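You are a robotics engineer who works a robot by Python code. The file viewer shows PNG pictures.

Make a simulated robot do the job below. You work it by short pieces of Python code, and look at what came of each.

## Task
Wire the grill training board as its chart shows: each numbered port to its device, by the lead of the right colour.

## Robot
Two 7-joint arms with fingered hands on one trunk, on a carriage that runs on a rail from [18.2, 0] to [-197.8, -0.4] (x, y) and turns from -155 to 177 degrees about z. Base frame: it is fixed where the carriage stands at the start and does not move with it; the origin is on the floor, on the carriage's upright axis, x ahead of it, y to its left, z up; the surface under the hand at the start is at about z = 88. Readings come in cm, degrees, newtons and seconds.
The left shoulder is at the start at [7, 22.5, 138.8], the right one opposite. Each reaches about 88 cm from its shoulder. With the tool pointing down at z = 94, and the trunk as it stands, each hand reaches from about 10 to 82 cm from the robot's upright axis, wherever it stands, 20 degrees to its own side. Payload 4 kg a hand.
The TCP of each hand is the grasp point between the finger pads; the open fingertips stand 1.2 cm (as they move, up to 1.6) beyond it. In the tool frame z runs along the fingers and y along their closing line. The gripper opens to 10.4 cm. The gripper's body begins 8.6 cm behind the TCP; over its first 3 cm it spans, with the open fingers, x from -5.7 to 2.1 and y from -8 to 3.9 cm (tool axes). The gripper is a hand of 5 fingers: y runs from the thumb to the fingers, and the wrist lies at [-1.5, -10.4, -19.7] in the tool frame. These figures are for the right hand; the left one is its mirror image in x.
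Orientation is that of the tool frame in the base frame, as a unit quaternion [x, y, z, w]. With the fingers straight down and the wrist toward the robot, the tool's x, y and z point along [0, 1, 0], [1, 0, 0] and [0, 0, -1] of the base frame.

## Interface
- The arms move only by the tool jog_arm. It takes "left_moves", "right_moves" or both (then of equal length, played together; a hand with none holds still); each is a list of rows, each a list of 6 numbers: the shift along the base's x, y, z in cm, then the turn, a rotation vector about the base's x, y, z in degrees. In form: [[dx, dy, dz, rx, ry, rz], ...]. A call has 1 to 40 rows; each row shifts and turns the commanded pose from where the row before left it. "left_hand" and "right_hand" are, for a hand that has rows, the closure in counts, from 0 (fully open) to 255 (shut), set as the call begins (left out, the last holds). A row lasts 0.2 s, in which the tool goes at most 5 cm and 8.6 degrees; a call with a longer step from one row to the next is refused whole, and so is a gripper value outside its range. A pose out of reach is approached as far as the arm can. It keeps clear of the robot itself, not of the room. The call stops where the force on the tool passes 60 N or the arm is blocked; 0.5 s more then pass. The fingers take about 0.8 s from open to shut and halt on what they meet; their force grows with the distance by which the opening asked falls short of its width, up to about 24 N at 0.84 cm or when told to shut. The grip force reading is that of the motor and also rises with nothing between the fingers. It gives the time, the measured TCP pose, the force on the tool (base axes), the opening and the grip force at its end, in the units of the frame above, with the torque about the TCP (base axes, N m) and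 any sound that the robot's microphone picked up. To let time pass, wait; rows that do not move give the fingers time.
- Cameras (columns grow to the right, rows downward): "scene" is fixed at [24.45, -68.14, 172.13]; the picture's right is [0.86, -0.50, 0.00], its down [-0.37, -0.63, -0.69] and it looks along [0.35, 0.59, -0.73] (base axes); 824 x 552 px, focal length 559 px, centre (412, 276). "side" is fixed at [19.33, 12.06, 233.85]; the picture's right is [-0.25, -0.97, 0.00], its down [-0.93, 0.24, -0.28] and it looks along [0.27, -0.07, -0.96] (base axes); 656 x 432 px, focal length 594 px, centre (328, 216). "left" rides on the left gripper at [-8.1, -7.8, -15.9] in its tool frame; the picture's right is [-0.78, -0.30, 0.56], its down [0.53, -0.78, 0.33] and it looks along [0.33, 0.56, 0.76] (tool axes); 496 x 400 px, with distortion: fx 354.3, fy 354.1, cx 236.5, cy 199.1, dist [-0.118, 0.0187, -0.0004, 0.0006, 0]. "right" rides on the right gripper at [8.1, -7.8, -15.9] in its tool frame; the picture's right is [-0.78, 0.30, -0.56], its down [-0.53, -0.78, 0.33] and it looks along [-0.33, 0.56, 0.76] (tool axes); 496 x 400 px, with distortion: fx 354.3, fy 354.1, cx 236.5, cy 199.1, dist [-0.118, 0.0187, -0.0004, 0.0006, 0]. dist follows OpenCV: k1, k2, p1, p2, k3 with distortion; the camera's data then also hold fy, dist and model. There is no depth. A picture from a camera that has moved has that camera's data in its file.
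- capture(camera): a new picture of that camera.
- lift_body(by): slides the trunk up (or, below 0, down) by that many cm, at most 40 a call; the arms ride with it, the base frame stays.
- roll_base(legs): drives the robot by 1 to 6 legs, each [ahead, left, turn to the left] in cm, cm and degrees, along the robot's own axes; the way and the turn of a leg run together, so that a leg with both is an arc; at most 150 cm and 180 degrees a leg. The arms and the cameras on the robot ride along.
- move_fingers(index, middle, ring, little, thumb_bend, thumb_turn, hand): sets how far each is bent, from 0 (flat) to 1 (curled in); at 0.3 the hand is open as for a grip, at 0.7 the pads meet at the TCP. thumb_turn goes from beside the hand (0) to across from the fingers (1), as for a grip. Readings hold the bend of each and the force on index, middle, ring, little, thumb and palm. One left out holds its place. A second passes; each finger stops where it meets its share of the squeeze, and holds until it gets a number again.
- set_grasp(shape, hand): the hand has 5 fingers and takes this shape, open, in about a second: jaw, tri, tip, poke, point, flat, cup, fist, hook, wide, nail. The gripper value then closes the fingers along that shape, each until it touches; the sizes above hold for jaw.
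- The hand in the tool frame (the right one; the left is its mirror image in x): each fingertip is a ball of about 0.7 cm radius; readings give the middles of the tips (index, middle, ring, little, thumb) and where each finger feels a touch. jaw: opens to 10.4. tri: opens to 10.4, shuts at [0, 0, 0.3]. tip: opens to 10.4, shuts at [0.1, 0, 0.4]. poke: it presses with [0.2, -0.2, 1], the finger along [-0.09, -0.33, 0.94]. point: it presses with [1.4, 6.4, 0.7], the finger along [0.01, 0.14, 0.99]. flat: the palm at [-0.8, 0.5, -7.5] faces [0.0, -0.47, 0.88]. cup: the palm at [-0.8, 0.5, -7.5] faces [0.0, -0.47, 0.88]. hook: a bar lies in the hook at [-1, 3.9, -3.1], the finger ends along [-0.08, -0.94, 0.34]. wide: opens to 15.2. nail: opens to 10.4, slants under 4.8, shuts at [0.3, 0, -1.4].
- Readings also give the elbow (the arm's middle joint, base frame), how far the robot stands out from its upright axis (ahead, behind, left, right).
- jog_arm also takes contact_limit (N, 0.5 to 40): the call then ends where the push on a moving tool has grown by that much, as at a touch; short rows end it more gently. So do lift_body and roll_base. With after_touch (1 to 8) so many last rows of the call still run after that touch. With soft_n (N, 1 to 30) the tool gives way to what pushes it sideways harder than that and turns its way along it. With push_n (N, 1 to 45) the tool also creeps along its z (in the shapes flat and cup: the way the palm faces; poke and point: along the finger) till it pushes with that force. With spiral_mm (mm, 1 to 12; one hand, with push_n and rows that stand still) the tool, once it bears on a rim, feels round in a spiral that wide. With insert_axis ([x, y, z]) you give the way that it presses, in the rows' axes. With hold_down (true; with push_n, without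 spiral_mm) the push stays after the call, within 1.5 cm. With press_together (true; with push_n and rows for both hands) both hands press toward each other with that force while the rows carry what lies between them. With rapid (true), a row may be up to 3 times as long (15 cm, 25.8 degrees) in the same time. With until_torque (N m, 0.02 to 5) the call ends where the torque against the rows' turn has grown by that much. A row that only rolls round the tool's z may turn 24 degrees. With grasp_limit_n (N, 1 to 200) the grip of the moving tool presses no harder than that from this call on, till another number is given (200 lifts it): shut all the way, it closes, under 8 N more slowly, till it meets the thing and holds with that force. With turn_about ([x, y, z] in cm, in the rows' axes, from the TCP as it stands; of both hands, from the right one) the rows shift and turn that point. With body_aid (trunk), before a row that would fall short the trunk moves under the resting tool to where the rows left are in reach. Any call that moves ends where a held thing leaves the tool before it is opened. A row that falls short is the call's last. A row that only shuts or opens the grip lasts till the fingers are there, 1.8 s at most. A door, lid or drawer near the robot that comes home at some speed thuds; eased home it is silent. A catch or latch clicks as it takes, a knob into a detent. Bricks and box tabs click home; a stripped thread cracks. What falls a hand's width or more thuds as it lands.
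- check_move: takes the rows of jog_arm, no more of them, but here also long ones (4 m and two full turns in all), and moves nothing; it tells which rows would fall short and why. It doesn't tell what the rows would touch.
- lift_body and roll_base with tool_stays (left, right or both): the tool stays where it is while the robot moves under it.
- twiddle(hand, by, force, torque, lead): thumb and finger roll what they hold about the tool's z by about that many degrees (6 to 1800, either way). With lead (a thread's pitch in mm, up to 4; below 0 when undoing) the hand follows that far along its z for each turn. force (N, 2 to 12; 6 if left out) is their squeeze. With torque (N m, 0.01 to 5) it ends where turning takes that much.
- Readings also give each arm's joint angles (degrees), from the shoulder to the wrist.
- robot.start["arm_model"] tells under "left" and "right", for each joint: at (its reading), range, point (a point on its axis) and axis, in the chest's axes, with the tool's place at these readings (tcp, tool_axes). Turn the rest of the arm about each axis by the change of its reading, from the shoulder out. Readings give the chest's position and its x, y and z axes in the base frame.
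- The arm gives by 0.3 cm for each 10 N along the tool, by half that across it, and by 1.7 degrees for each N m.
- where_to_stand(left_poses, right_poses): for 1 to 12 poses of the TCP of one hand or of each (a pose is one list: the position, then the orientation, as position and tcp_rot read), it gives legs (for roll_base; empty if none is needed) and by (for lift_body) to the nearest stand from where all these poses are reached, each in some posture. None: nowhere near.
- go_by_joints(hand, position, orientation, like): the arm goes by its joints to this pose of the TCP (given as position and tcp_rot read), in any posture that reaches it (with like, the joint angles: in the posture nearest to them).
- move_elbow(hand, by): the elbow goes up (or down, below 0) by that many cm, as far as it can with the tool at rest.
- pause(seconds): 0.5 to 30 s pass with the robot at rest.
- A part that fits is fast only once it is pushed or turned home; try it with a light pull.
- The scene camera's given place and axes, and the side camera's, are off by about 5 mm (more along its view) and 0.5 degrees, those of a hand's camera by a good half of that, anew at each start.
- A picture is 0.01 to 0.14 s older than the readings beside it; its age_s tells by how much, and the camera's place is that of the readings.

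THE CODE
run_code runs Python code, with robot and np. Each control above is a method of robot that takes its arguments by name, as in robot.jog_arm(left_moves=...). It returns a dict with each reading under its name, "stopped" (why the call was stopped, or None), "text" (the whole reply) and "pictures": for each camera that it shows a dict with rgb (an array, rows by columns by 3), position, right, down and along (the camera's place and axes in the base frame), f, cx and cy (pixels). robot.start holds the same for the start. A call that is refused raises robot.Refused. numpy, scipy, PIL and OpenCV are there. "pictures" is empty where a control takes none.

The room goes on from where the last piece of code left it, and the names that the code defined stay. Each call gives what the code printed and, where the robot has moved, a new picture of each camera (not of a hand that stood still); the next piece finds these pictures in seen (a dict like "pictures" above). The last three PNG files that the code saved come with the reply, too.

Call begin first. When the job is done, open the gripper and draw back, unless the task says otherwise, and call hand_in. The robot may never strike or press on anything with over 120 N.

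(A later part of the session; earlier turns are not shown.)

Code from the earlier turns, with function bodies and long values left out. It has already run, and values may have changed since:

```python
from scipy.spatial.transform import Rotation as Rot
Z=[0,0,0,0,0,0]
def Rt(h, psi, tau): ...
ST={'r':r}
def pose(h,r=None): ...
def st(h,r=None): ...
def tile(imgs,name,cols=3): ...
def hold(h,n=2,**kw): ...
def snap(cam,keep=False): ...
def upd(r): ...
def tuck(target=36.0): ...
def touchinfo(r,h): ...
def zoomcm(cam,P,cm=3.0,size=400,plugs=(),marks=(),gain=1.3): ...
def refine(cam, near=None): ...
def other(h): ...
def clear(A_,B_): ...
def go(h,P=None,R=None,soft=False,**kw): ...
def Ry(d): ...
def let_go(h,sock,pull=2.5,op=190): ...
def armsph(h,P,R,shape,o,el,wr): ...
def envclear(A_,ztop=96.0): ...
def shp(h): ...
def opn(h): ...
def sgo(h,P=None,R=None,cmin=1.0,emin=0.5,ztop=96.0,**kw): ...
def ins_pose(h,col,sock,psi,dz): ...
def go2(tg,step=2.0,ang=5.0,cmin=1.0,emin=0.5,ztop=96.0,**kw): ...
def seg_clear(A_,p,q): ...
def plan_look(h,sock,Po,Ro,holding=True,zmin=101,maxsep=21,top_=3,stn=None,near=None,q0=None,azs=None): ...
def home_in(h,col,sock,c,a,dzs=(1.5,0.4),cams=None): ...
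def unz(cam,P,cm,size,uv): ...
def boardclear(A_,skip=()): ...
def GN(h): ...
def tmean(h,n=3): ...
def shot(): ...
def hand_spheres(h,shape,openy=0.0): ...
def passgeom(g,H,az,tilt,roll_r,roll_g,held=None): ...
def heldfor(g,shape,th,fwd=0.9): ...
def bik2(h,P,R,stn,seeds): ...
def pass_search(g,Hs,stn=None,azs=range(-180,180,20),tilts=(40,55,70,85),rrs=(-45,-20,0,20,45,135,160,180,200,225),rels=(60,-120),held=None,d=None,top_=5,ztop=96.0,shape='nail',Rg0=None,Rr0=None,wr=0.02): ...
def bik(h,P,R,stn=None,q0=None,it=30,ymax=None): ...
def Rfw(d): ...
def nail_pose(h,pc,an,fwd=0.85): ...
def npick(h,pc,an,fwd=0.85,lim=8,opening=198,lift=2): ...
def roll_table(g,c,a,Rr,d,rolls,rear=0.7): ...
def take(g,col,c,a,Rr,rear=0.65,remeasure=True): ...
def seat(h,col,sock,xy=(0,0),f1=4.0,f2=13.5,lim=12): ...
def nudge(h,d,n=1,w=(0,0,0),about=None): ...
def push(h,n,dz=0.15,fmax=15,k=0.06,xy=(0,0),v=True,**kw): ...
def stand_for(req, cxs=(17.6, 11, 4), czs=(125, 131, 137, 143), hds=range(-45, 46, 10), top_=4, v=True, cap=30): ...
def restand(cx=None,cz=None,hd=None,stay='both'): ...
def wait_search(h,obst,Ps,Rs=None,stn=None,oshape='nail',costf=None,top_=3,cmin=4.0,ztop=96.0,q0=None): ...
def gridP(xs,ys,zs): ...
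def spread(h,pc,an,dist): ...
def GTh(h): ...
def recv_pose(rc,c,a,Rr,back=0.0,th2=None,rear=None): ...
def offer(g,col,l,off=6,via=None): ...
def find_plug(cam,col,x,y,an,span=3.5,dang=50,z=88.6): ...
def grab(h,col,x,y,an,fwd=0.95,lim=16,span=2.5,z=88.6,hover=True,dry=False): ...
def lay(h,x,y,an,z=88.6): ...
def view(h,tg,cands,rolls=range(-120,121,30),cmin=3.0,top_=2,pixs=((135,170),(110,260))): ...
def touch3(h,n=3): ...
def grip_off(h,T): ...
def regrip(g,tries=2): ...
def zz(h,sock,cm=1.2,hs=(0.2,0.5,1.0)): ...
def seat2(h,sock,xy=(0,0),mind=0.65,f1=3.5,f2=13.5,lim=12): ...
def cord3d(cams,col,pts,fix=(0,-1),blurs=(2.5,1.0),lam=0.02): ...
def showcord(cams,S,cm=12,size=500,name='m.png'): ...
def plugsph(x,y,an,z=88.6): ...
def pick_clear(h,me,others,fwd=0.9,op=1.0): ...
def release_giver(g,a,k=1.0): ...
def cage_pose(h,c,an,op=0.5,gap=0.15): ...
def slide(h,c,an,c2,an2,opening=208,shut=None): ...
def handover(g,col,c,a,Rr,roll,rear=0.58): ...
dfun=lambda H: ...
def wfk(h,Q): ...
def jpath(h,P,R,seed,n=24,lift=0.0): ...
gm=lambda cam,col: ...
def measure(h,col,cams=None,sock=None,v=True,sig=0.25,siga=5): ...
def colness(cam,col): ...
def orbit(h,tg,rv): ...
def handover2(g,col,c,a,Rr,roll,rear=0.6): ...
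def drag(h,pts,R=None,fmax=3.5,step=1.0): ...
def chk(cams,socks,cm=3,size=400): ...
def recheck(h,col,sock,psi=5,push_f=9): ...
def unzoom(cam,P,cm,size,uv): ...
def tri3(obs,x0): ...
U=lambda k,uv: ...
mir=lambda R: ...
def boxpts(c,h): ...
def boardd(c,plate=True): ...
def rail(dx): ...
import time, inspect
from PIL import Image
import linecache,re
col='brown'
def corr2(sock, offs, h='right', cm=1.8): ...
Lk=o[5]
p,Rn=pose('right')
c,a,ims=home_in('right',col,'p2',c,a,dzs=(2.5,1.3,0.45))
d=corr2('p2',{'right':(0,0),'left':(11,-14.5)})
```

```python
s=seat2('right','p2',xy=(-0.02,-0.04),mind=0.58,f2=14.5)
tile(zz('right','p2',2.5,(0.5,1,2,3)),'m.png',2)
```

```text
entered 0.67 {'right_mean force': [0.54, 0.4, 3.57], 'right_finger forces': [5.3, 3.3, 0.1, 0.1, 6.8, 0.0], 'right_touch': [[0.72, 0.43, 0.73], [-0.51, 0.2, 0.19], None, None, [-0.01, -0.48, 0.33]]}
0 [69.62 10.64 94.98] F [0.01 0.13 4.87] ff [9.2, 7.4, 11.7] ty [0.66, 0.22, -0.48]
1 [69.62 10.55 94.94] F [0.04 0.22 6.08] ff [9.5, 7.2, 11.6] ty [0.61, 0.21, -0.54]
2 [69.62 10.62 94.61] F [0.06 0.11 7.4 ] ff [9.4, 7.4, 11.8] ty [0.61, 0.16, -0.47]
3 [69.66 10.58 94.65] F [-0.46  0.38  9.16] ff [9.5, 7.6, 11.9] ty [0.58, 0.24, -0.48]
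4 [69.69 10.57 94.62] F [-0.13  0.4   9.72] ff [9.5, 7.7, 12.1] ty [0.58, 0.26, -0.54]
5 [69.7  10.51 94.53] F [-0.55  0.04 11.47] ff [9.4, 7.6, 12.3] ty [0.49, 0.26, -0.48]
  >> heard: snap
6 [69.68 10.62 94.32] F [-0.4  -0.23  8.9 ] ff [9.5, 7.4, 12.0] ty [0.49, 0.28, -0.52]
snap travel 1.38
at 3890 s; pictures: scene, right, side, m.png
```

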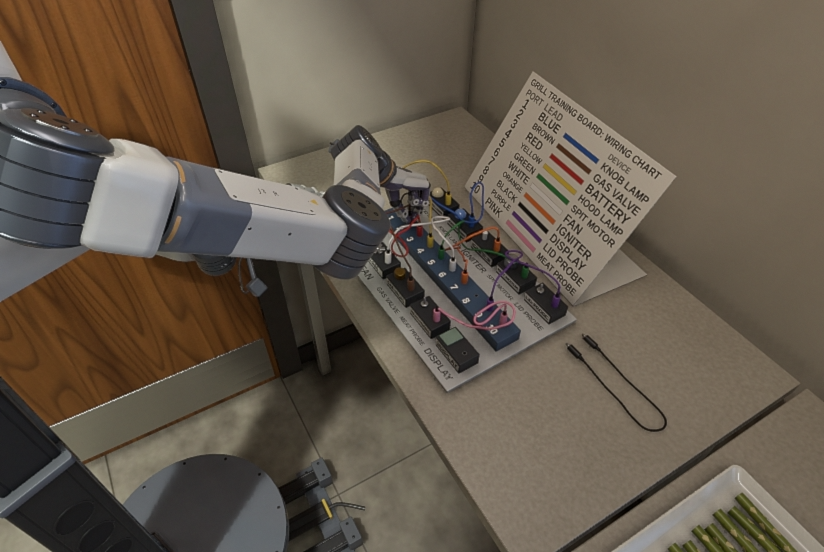

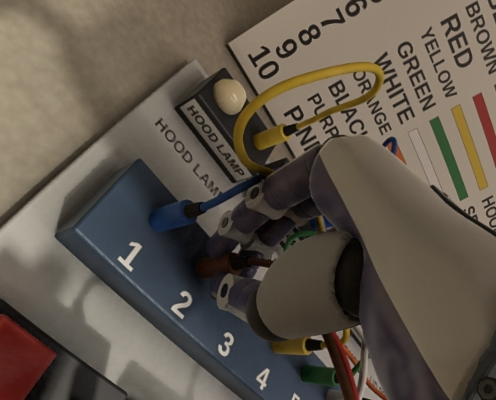

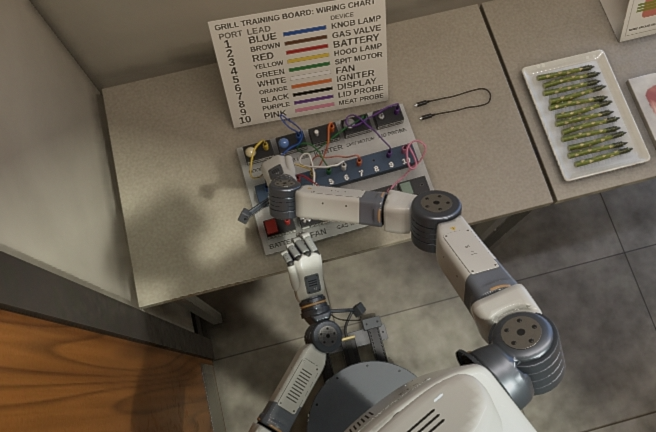

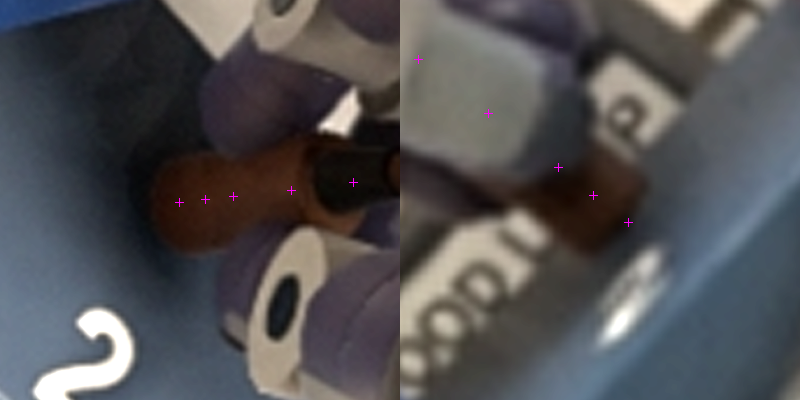

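```python
print(let_go('right','p2',op=196))
for n in ('left','right'):
    Image.fromarray(snap(n)['rgb']).resize((992,800)).save(n+'.png')
```

```text
pull [-0.89, 0.73, -2.92] rose 0.06 gf 12.0
open 2.32 [0.0, 0.0, 0.0, 0.0, 0.0, 0.0]
[69.75 10.49 98.49] None
True
at 3898 s; pictures: scene, right, side, left.png, right.png
```

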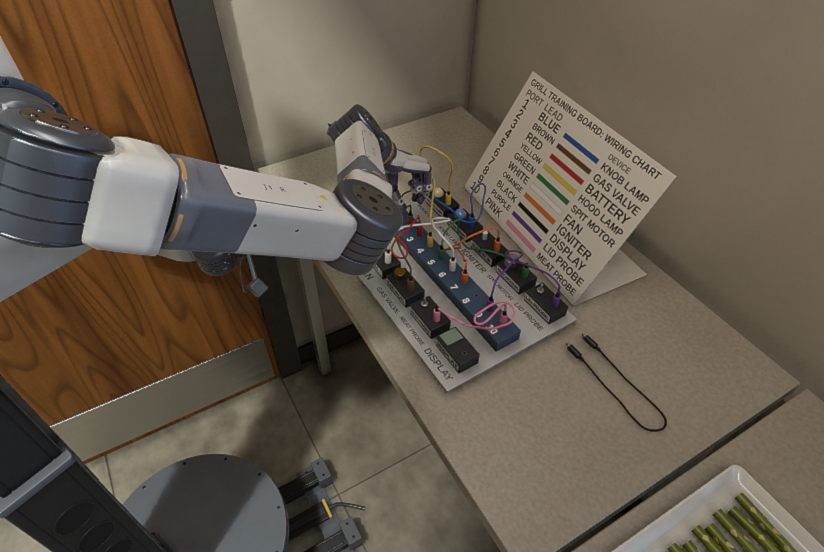

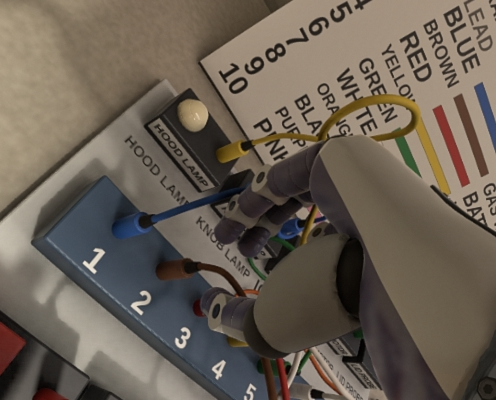

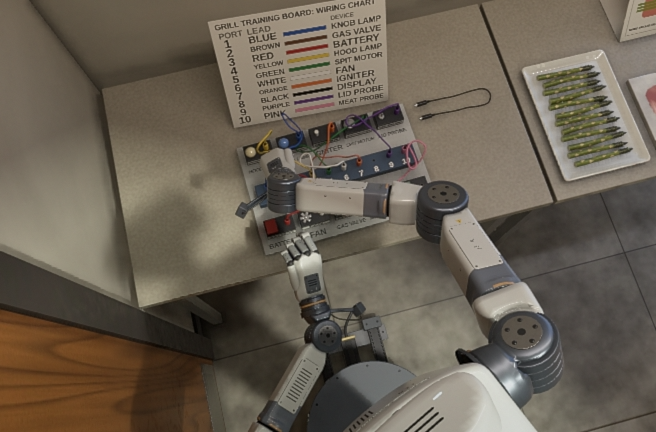

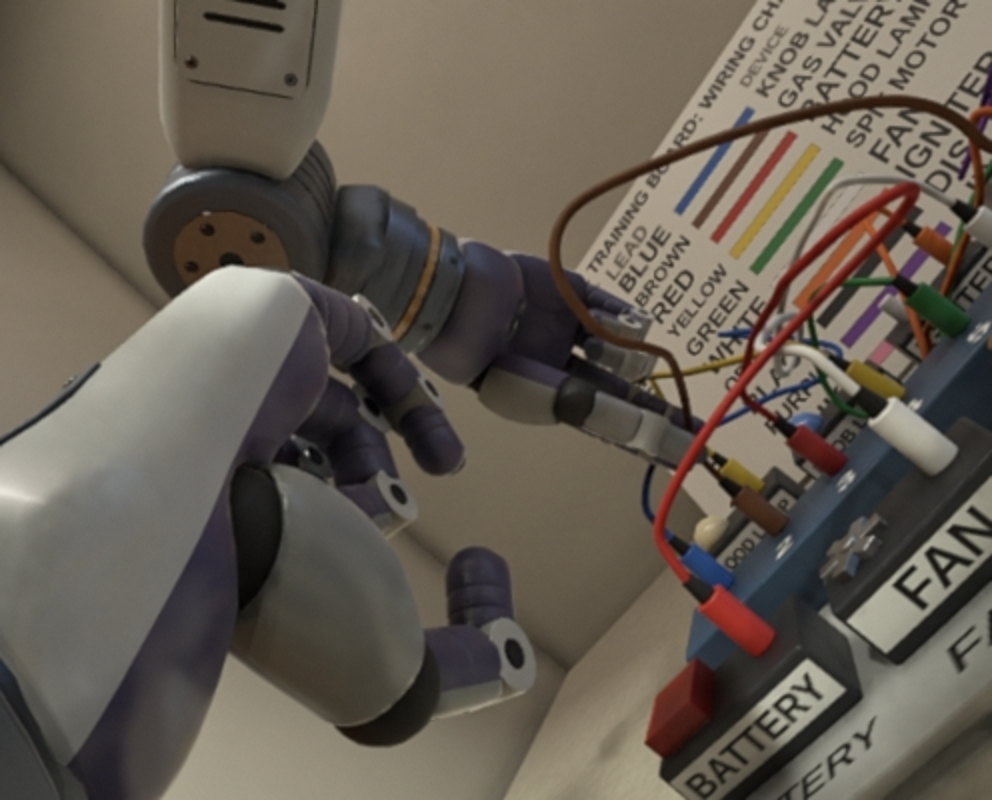

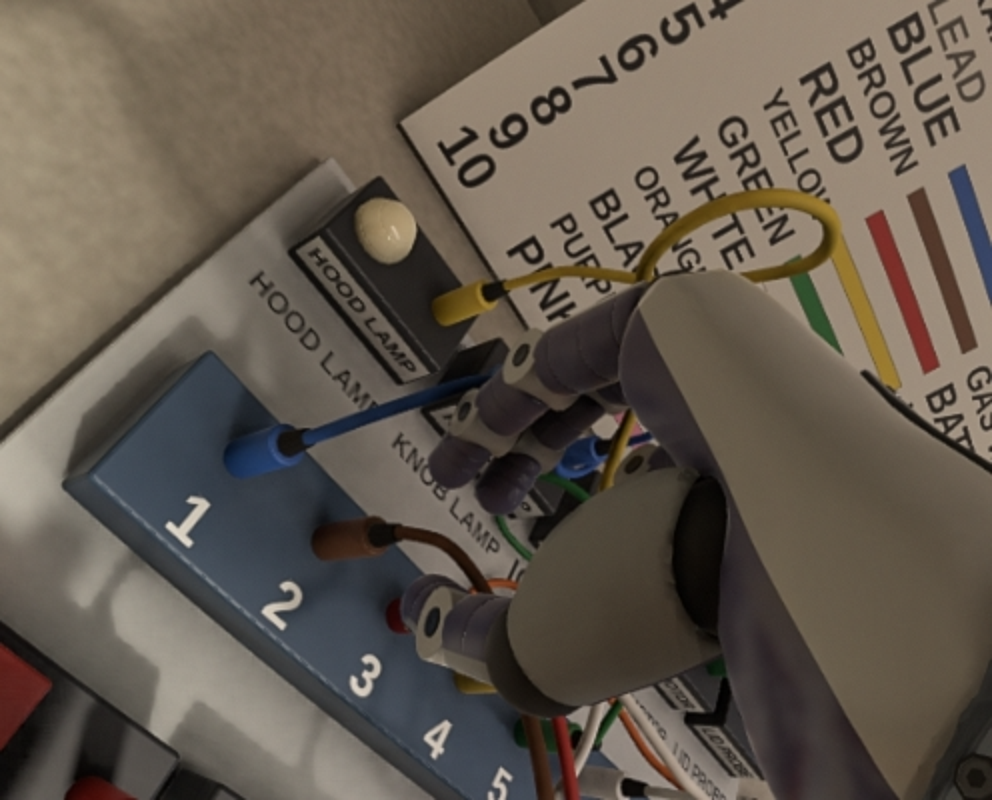

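```python
p=pose('right')[0]
print(drag('right',[p+[-1.0,0.3,0.8],p+[-2.6,0.8,2.2],p+[-3.5,1.2,4.0]],fmax=2.5,step=0.6))
for n in ('left','right'):
    Image.fromarray(snap(n)['rgb']).resize((992,800)).save(n+'.png')
```

```text
[68.88 10.83 99.22] [0.13, -0.06, -0.59]
[ 67.23  11.23 100.62] [0.02, 0.02, 0.0]
[ 66.37  11.53 102.22] [-0.15, -0.22, 0.27]
True
at 3905 s; pictures: scene, right, side, left.png, right.png
```

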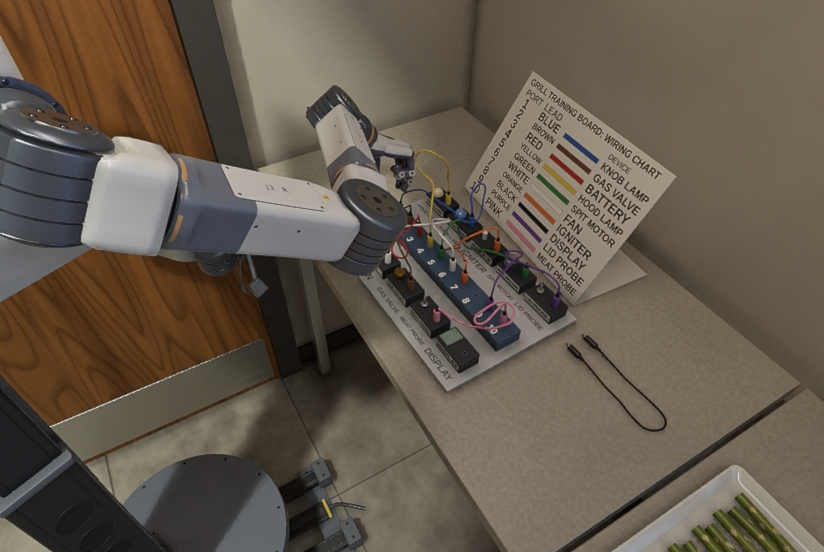

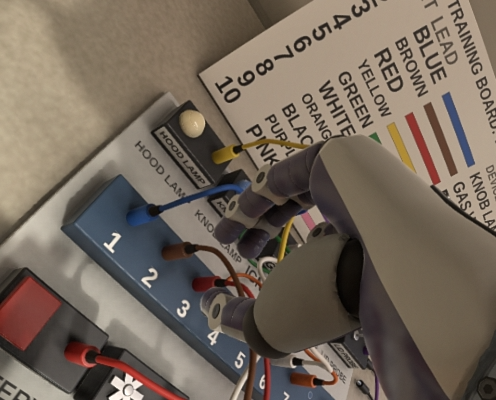

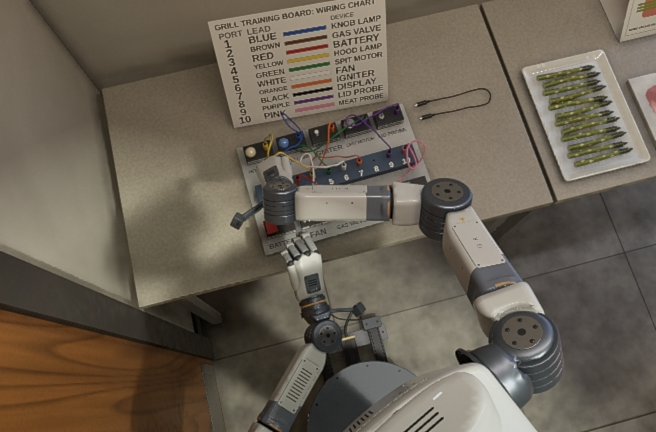

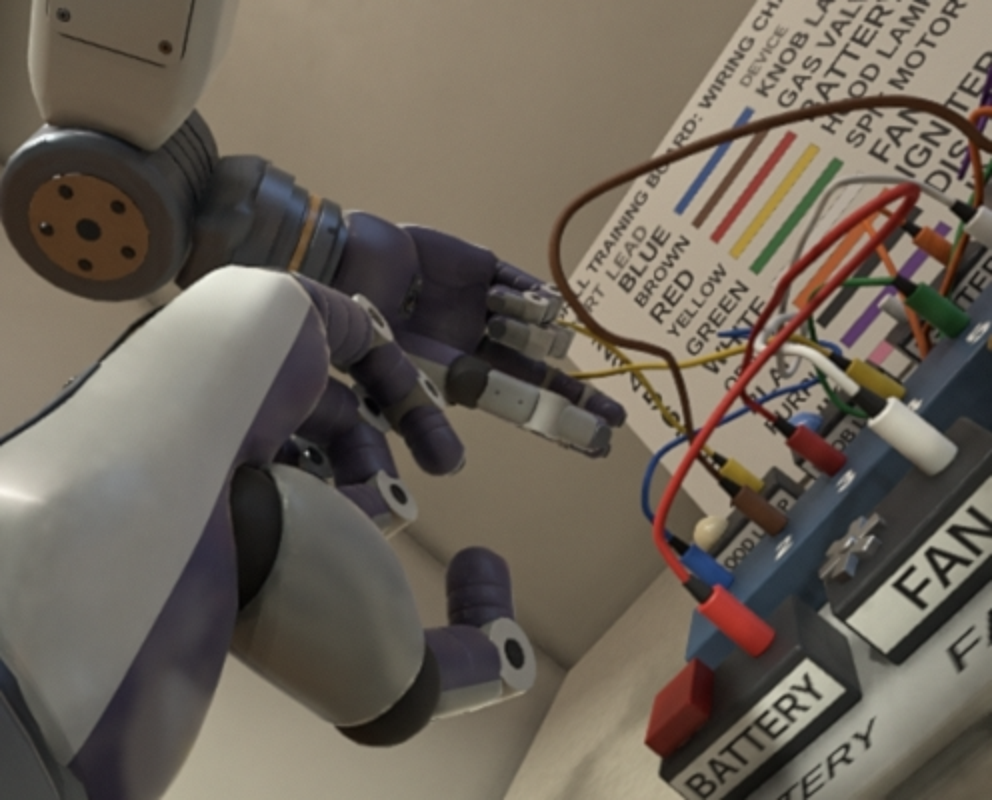

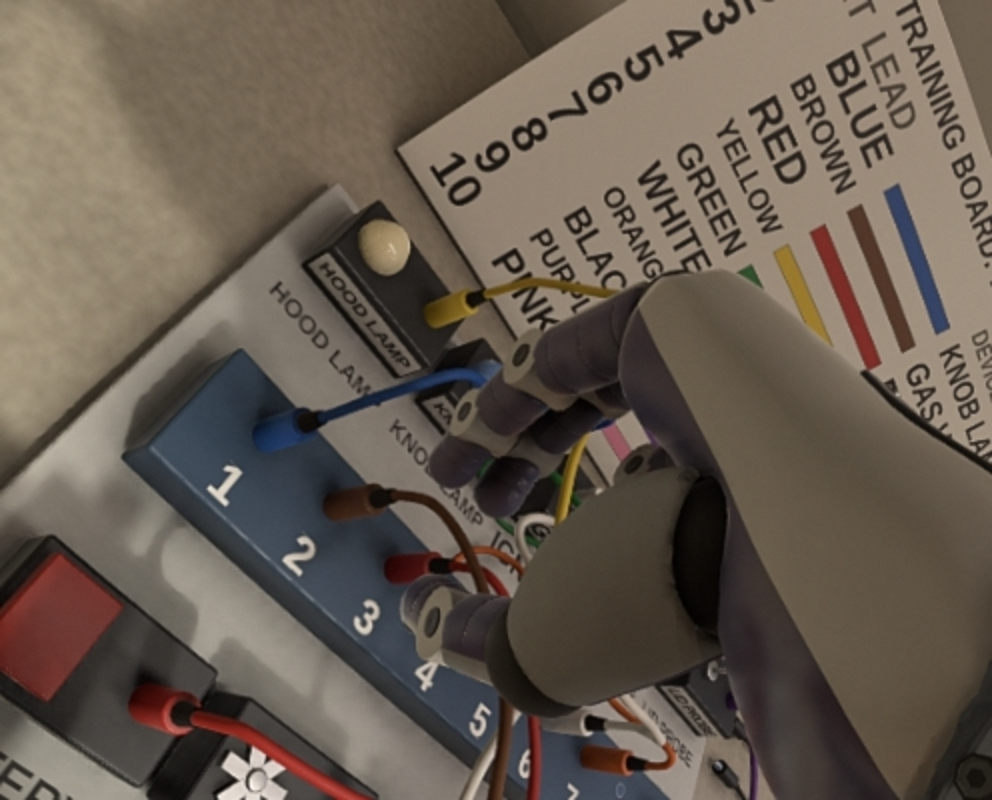

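```python
p=pose('right')[0]
print(drag('right',[p+[-2,0.5,4],p+[-4,0,10]],fmax=2.5,step=1.2))
for n in ('left','right'):
    Image.fromarray(snap(n)['rgb']).resize((992,800)).save(n+'.png')
st('left')
```

```text
[ 64.36  12.07 106.32] [0.03, -0.06, -0.03]
[ 62.5  11.5 112.1] [0.17, 0.04, -0.28]
True
left p [ 52.18  11.16 102.24] z [ 0.85  0.24 -0.47] y [ 0.53 -0.24  0.82] F [0.1, -0.1, 0.6] w 2.26 gf 0.1 q [14.7, 11.7, -69.2, 87.1, 92.0, 49.0, -92.5] elb [7.12, 31.93, 109.82] stop: None
at 3912 s; pictures: scene, right, side, left.png, right.png
```

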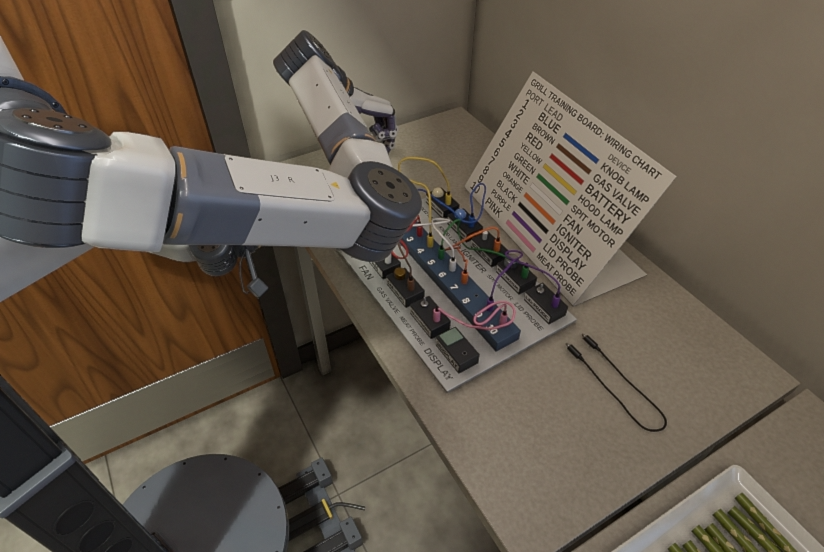

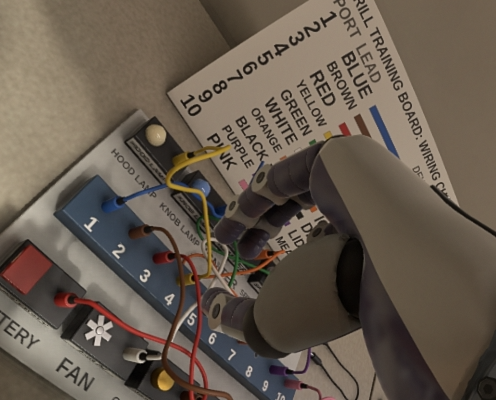

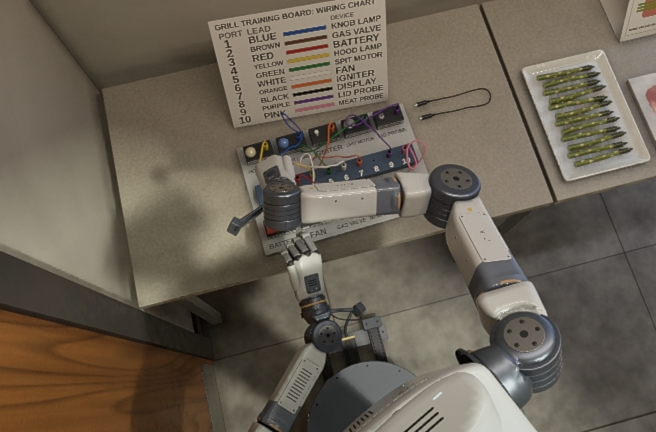

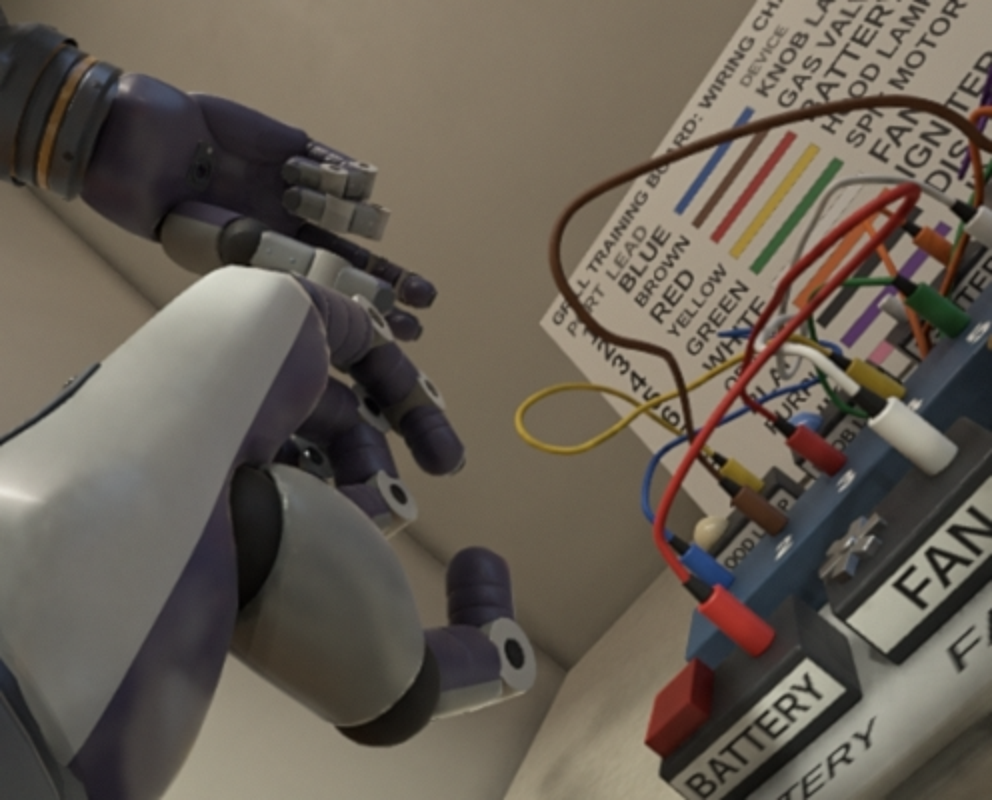

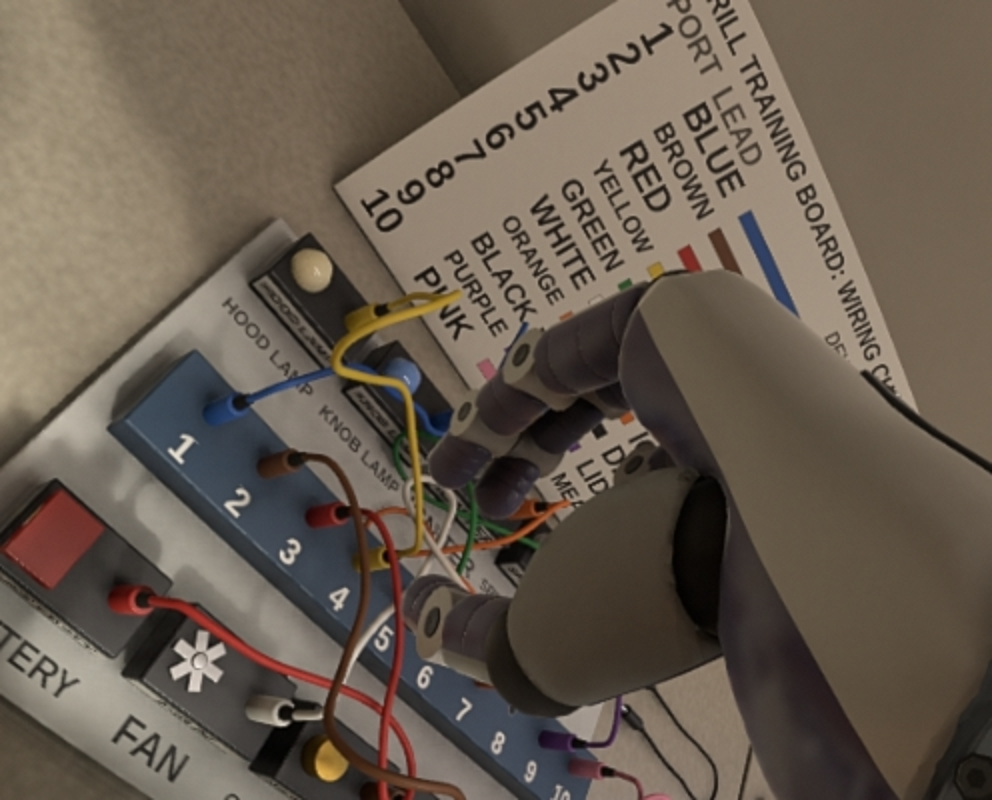

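```python
Rn=pose('right')[1]
sgo('right',[63,-4,117],Rn,ztop=107,v=False)
sgo('right',[62,-24,114],Rt('right',10,-5),ztop=107)
go2({'left':([51,20,103.5],Lk[2])},step=1.5,ang=4)
go2({'left':([52,24,106],Lk[2])},step=1.5,ang=4)
cs=[snap('side'),snap('scene'),refine(snap('right'))]
tile([zoomcm(k,np.array([64,-5,96.]),22,640,gain=1.2) for k in cs],'m.png',3)
```

```text
path: hands 8.9 (end 17.3) | right marg 17 ely -19 env [22.8  3.8 31.1 32.6]
path: hands 17.2 (end 29.0) | right marg 20 ely -34 env [24.9  5.9 32.4 48.1]
right p [ 61.95 -24.03 114.13] z [ 0.01 -0.09 -1.  ] y [ 0.98  0.17 -0.01] F [0.6, 0.5, -0.1] w 2.31 gf 0.1 q [37.7, 89.9, -53.2, 120.1, 48.2, -56.0, 55.4] elb [31.56, -49.13, 141.68] stop: None
path: hands 29.0 (end 35.3) | left marg 35 ely 38 env [10.8  8.1 38.4  7.7]
left p [ 50.95  20.21 103.28] z [ 0.84  0.24 -0.48] y [ 0.53 -0.24  0.81] F [0.7, -0.2, 0.0] w 2.26 gf 0.1 q [15.3, 24.7, -65.5, 95.8, 95.4, 44.4, -89.1] elb [4.25, 38.52, 111.82] stop: None
path: hands 35.6 (end 37.3) | left marg 44 ely 38 env [11.8  9.7 40.   7.2]
left p [ 52.05  23.82 105.94] z [ 0.84  0.24 -0.48] y [ 0.53 -0.25  0.81] F [-0.2, 0.3, -0.3] w 2.26 gf 0.1 q [4.4, 20.1, -43.3, 99.7, 90.9, 25.3, -94.0] elb [-0.14, 34.72, 110.39] stop: None
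at 3921 s; pictures: scene, right, left, side, m.png
```

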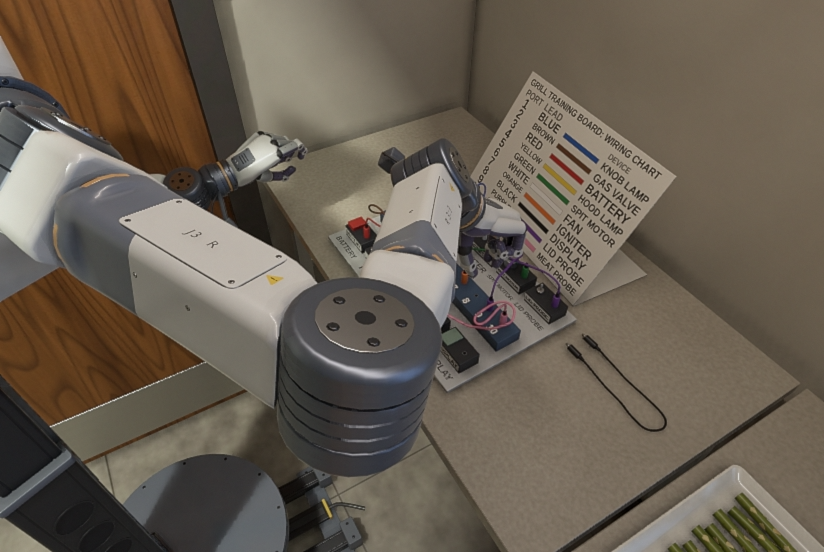

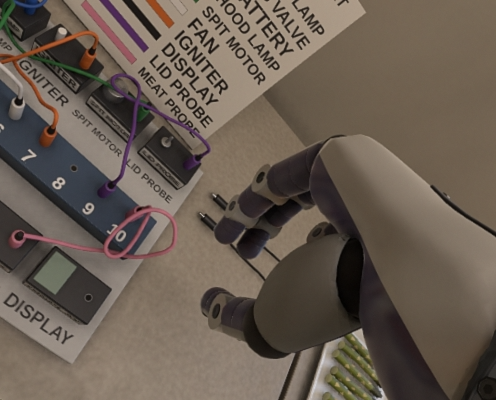

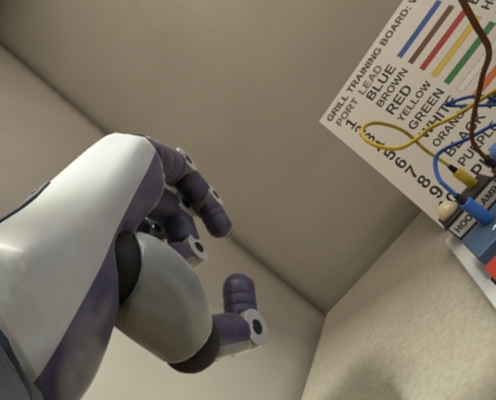

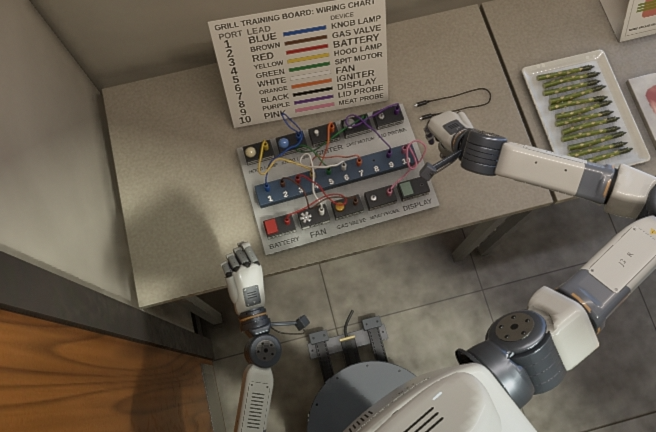

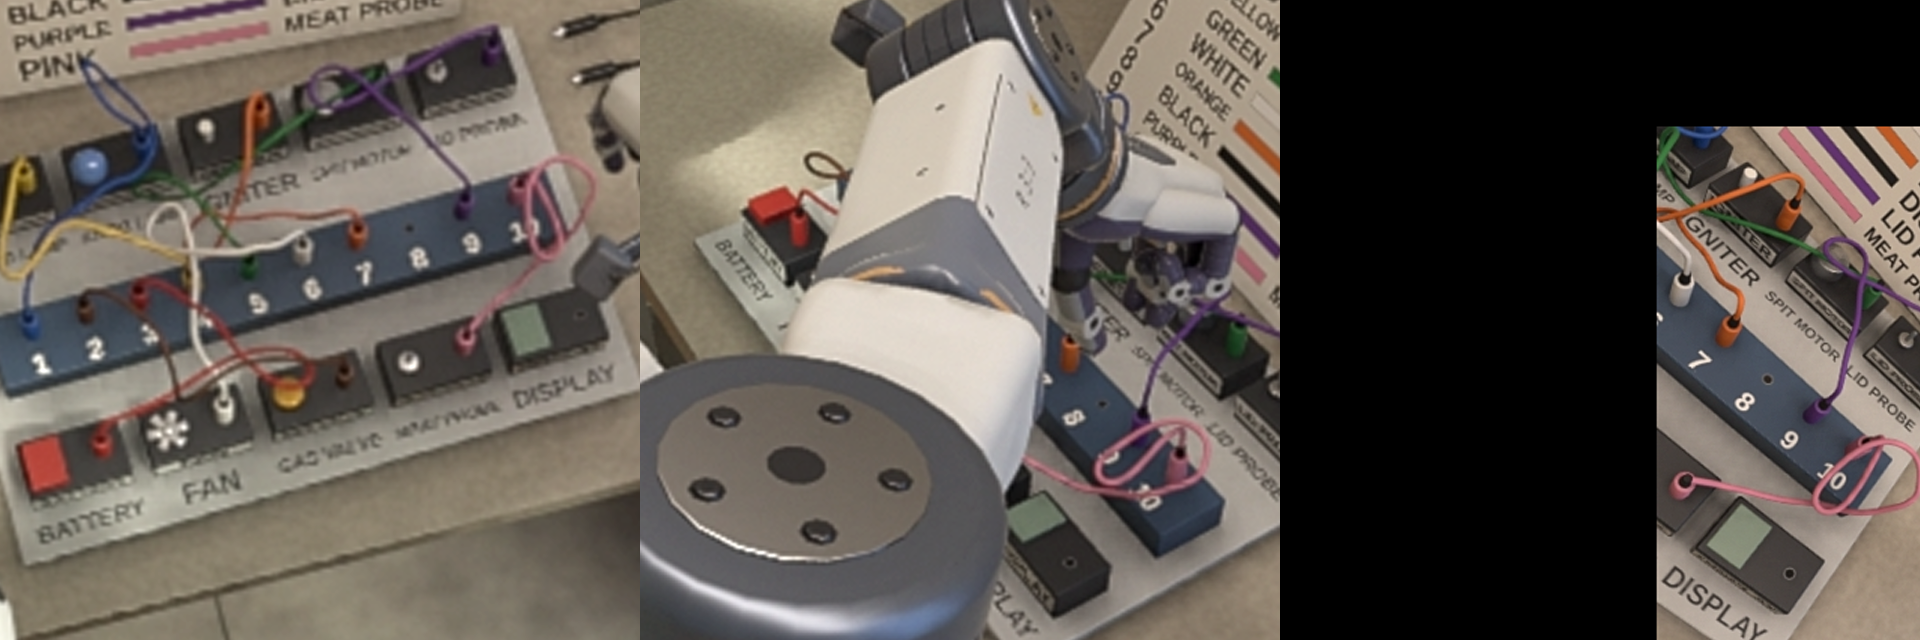

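```python
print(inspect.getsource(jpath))
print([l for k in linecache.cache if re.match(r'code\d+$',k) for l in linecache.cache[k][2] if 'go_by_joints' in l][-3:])
Pt,Rt_=np.array([55,19,111.]),Rt('left',0,25)
o_=bik('left',Pt,Rt_,None,[26.8,12,-22,100,35,-73,20]);print(o_['q'].round(),o_['el'].round(),o_['marg'])
```

```text
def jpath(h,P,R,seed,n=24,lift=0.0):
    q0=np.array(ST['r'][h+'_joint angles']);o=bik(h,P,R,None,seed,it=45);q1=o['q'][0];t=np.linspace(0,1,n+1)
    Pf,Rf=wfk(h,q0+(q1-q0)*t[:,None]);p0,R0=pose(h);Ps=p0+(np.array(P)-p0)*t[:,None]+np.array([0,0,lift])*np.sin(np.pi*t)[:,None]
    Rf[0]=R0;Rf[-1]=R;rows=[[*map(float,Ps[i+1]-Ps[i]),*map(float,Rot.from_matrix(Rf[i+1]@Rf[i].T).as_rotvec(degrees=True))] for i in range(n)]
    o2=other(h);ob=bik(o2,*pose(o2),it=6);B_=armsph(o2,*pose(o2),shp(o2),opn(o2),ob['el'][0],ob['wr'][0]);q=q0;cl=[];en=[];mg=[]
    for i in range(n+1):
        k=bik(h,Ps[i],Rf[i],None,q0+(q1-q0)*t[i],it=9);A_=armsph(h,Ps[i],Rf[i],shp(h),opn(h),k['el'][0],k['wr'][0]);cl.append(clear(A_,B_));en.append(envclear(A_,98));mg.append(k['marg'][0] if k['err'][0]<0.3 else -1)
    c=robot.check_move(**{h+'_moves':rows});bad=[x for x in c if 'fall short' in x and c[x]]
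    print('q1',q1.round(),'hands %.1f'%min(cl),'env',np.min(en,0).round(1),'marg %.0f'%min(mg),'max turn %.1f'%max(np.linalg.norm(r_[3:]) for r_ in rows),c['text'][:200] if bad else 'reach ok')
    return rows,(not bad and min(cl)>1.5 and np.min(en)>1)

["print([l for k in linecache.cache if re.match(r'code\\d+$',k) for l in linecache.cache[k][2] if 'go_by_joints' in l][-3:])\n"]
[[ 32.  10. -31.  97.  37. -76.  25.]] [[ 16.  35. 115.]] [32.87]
at 3921 s; pictures: none, as the robot has not moved
```

```python
Pt=np.array([54,16,112.])
rows,ok=jpath('left',Pt,Rt_,[26.8,12,-22,100,35,-73,20],n=28);print(ok)
if ok:
    for i in range(0,28,4):
        r=upd(robot.jog_arm(left_moves=rows[i:i+4]));print(r['left_joint angles'],r['left_elbow'],r['stopped'])
        if r['left_elbow'][1]>39: tuck()
        if r['stopped']: break
st('left')
```

```text
q1 [ 33.  10. -36. 100.  36. -77.  31.] hands 27.3 env [14.5 10.3 38.5 -0.4] marg 33 max turn 4.9 reach ok
False
left p [ 52.05  23.82 105.94] z [ 0.84  0.24 -0.48] y [ 0.53 -0.25  0.81] F [-0.2, 0.3, -0.3] w 2.26 gf 0.1 q [4.4, 20.1, -43.3, 99.7, 90.9, 25.3, -94.0] elb [-0.14, 34.72, 110.39] stop: None
at 3921 s; pictures: scene, side
```

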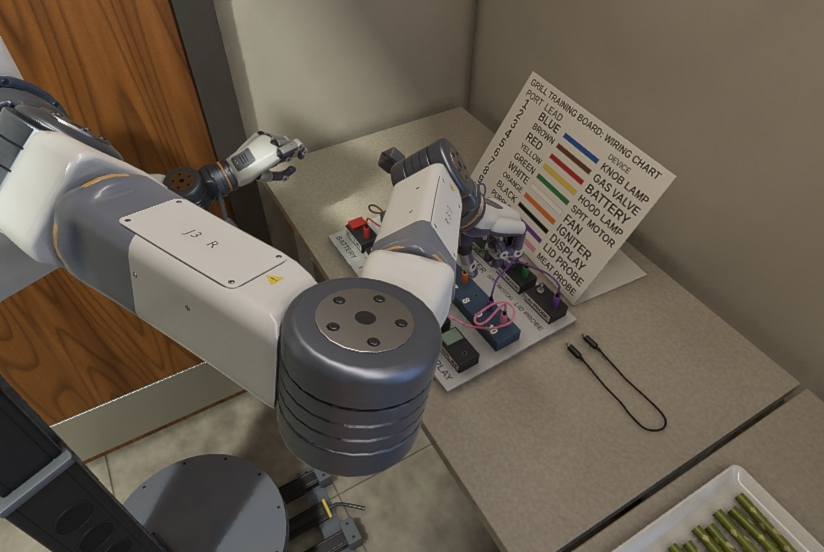

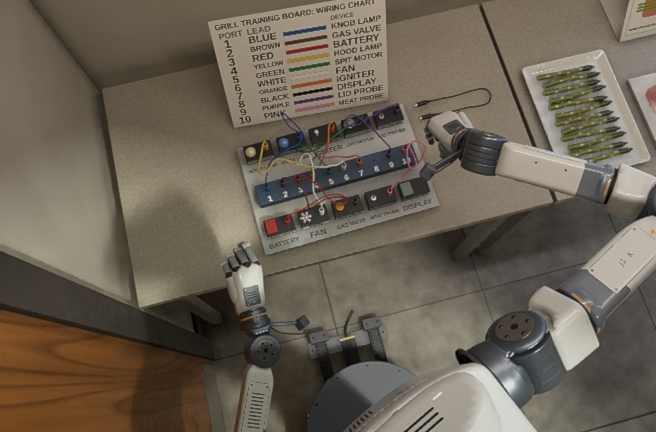

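```python
upd(robot.move_elbow(hand='left',by=-2));st('left')
go2({'left':([49,17,111],None)},step=1.5)
restand(cx=2,cz=142,hd=10)
st('left')
for Pt,seed in(([50,10,113],[20,5,-25,105,30,-75,20]),([52,12,113],[25,0,-20,105,25,-80,15])):
    rows,ok=jpath('left',np.array(Pt,float),Rt_,seed,n=28);print(ok)
    if ok: break
```

```text
left p [ 52.05  23.82 105.93] z [ 0.85  0.24 -0.48] y [ 0.53 -0.24  0.81] F [-0.3, 0.2, -0.3] w 2.26 gf 0.0 q [-3.7, 9.4, -29.3, 99.8, 74.9, 11.5, -88.7] elb [-1.93, 27.74, 108.72] stop: None
path: hands 29.6 (end 29.6) | left marg 10 ely 28 env [14.5 11.6 40.4 17.6]
left p [ 48.94  17.   111.19] z [ 0.84  0.24 -0.48] y [ 0.53 -0.25  0.81] F [-0.2, -0.3, 0.0] w 2.26 gf 0.0 q [-3.5, 12.3, -43.1, 111.8, 104.9, 26.0, -121.5] elb [-2.61, 28.67, 109.15] stop: None
stand [  2.1 142.3   9.9] elbows [-1.44, 32.12, 110.33] [29.73, -48.85, 133.34]
left p [ 48.96  17.11 111.16] z [ 0.85  0.24 -0.48] y [ 0.53 -0.25  0.81] F [0.6, -0.4, 0.3] w 2.26 gf 0.0 q [-11.2, 18.2, -35.4, 118.0, 99.1, 32.0, -114.9] elb [-1.44, 32.12, 110.33] stop: None
q1 [ 21.  14. -29. 120.  26. -85.  40.] hands 22.8 env [19.7 14.3 42.5 -0.6] marg -1 max turn 6.5 reach ok
False
q1 [ 21.  12. -24. 116.  27. -85.  34.] hands 24.0 env [19.3 13.9 40.8 -0.1] marg -1 max turn 6.5 reach ok
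False
at 3927 s; pictures: scene, left, side
```

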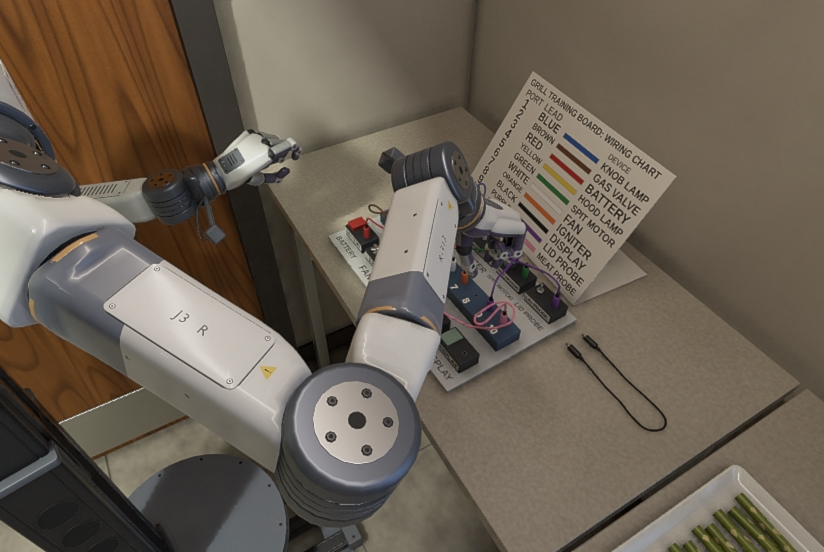

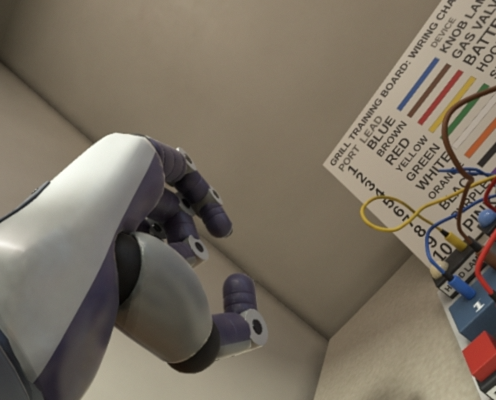

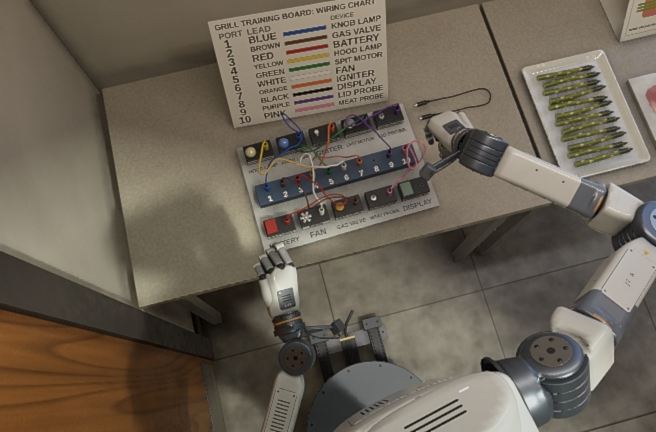

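```python
def jpure(h,q1,n=30,ztop=106):
    q0=np.array(ST['r'][h+'_joint angles']);q1=np.array(q1,float);t=np.linspace(0,1,n+1);Q=q0+(q1-q0)*t[:,None]
    Pf,Rf=wfk(h,Q);p0,R0=pose(h);Pf=Pf+(p0-Pf[0]);Rf[0]=R0
    rows=[[*map(float,Pf[i+1]-Pf[i]),*map(float,Rot.from_matrix(Rf[i+1]@Rf[i].T).as_rotvec(degrees=True))] for i in range(n)]
    o2=other(h);ob=bik(o2,*pose(o2),it=6);B_=armsph(o2,*pose(o2),shp(o2),opn(o2),ob['el'][0],ob['wr'][0]);cl=[];en=[];el=[]
    for i in range(n+1):
        k=bik(h,Pf[i],Rf[i],None,Q[i],it=2);A_=armsph(h,Pf[i],Rf[i],shp(h),opn(h),k['el'][0],k['wr'][0]);cl.append(clear(A_,B_));en.append(envclear(A_,ztop));el.append(k['el'][0])
    print('hands %.1f'%min(cl),'env',np.min(en,0).round(1),'elbow y max %.1f'%np.max(np.array(el)[:,1]));print(Pf[::5].round())
    return rows,min(cl)>2 and np.min(en)>1.5
rail(-8);st('left')
rows,ok=jpure('left',[20,8,-22,108,25,-75,25]);print(ok)
```

```text
left p [ 41.06  17.05 111.03] z [ 0.85  0.24 -0.48] y [ 0.53 -0.25  0.81] F [-0.1, -1.0, -0.6] w 2.26 gf 0.1 q [-11.2, 18.2, -35.4, 118.0, 99.1, 32.0, -115.0] elb [-9.21, 31.81, 110.15] stop: None
hands 17.9 env [23.6  8.4 43.4 13.5] elbow y max 32.0
[[ 41.  17. 111.]
 [ 44.  11. 116.]
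 [ 45.   6. 118.]
 [ 45.   4. 117.]
 [ 46.   4. 114.]
 [ 47.   7. 112.]
 [ 48.  12. 111.]]
True
at 3929 s; pictures: scene, right, left, side
```

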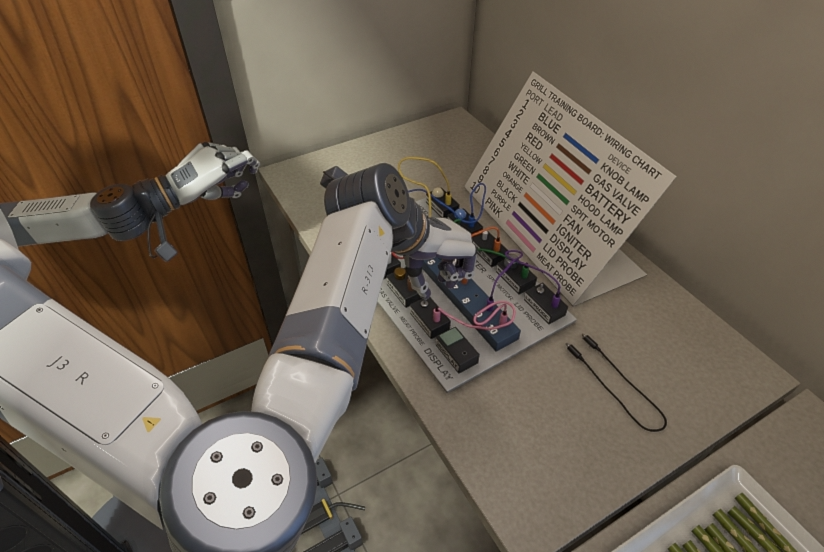

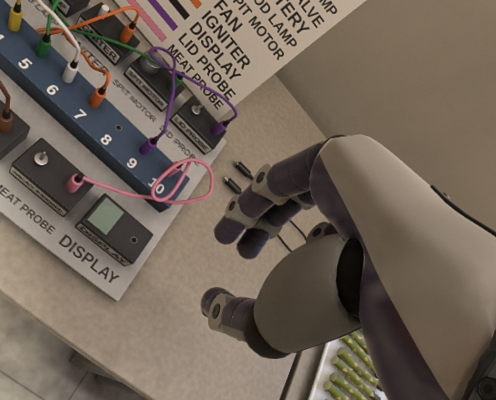

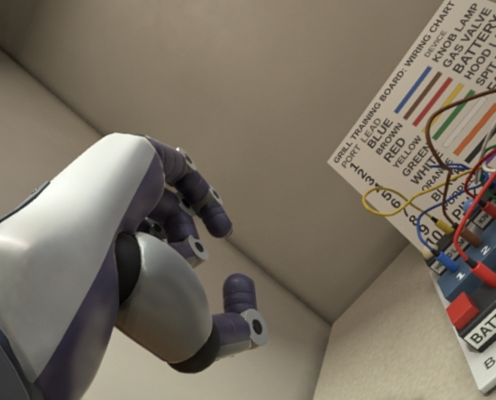

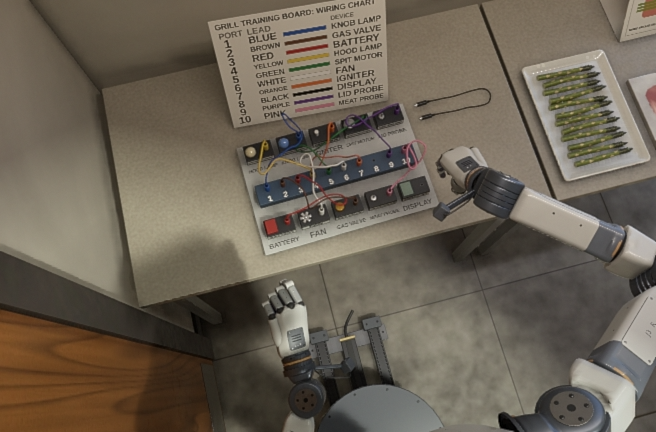

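```python
for i in range(0,30,3):
    r=upd(robot.jog_arm(left_moves=rows[i:i+3]));print(r['left_joint angles'],r['left_elbow'],r['stopped'])
    if r['left_elbow'][1]>38: tuck()
    if r['stopped'] or r['left_joint angles'][4]>140: break
st('left')
```

```text
[-6.1, 19.9, -37.1, 116.9, 92.2, 25.0, -99.7] [-6.49, 33.59, 109.57] None
[-0.6, 21.6, -38.8, 116.1, 91.3, 17.8, -90.0] [-3.31, 34.98, 110.23] None
[4.6, 23.6, -40.8, 114.8, 90.7, 10.9, -80.6] [-0.99, 36.19, 110.87] None
[14.1, 28.8, -48.5, 113.9, 111.2, 10.2, -88.2] [3.21, 39.69, 113.14] None
[20.9, 31.2, -52.5, 112.6, 152.5, 8.1, -118.3] [6.18, 41.51, 114.8] None
  >> left hand out of reach, approached as far as the arm can: row 1
  >> left hand out of reach, approached as far as the arm can: row 1
left p [ 45.02   3.66 116.71] z [ 0.66 -0.54 -0.53] y [ 0.4  -0.34  0.85] F [-0.4, -0.6, -0.3] w 2.26 gf 0.1 q [19.8, 30.5, -51.1, 112.7, 160.3, 7.5, -127.0] elb [5.6, 41.11, 114.41] stop: None
at 3937 s; pictures: scene, left, side
```

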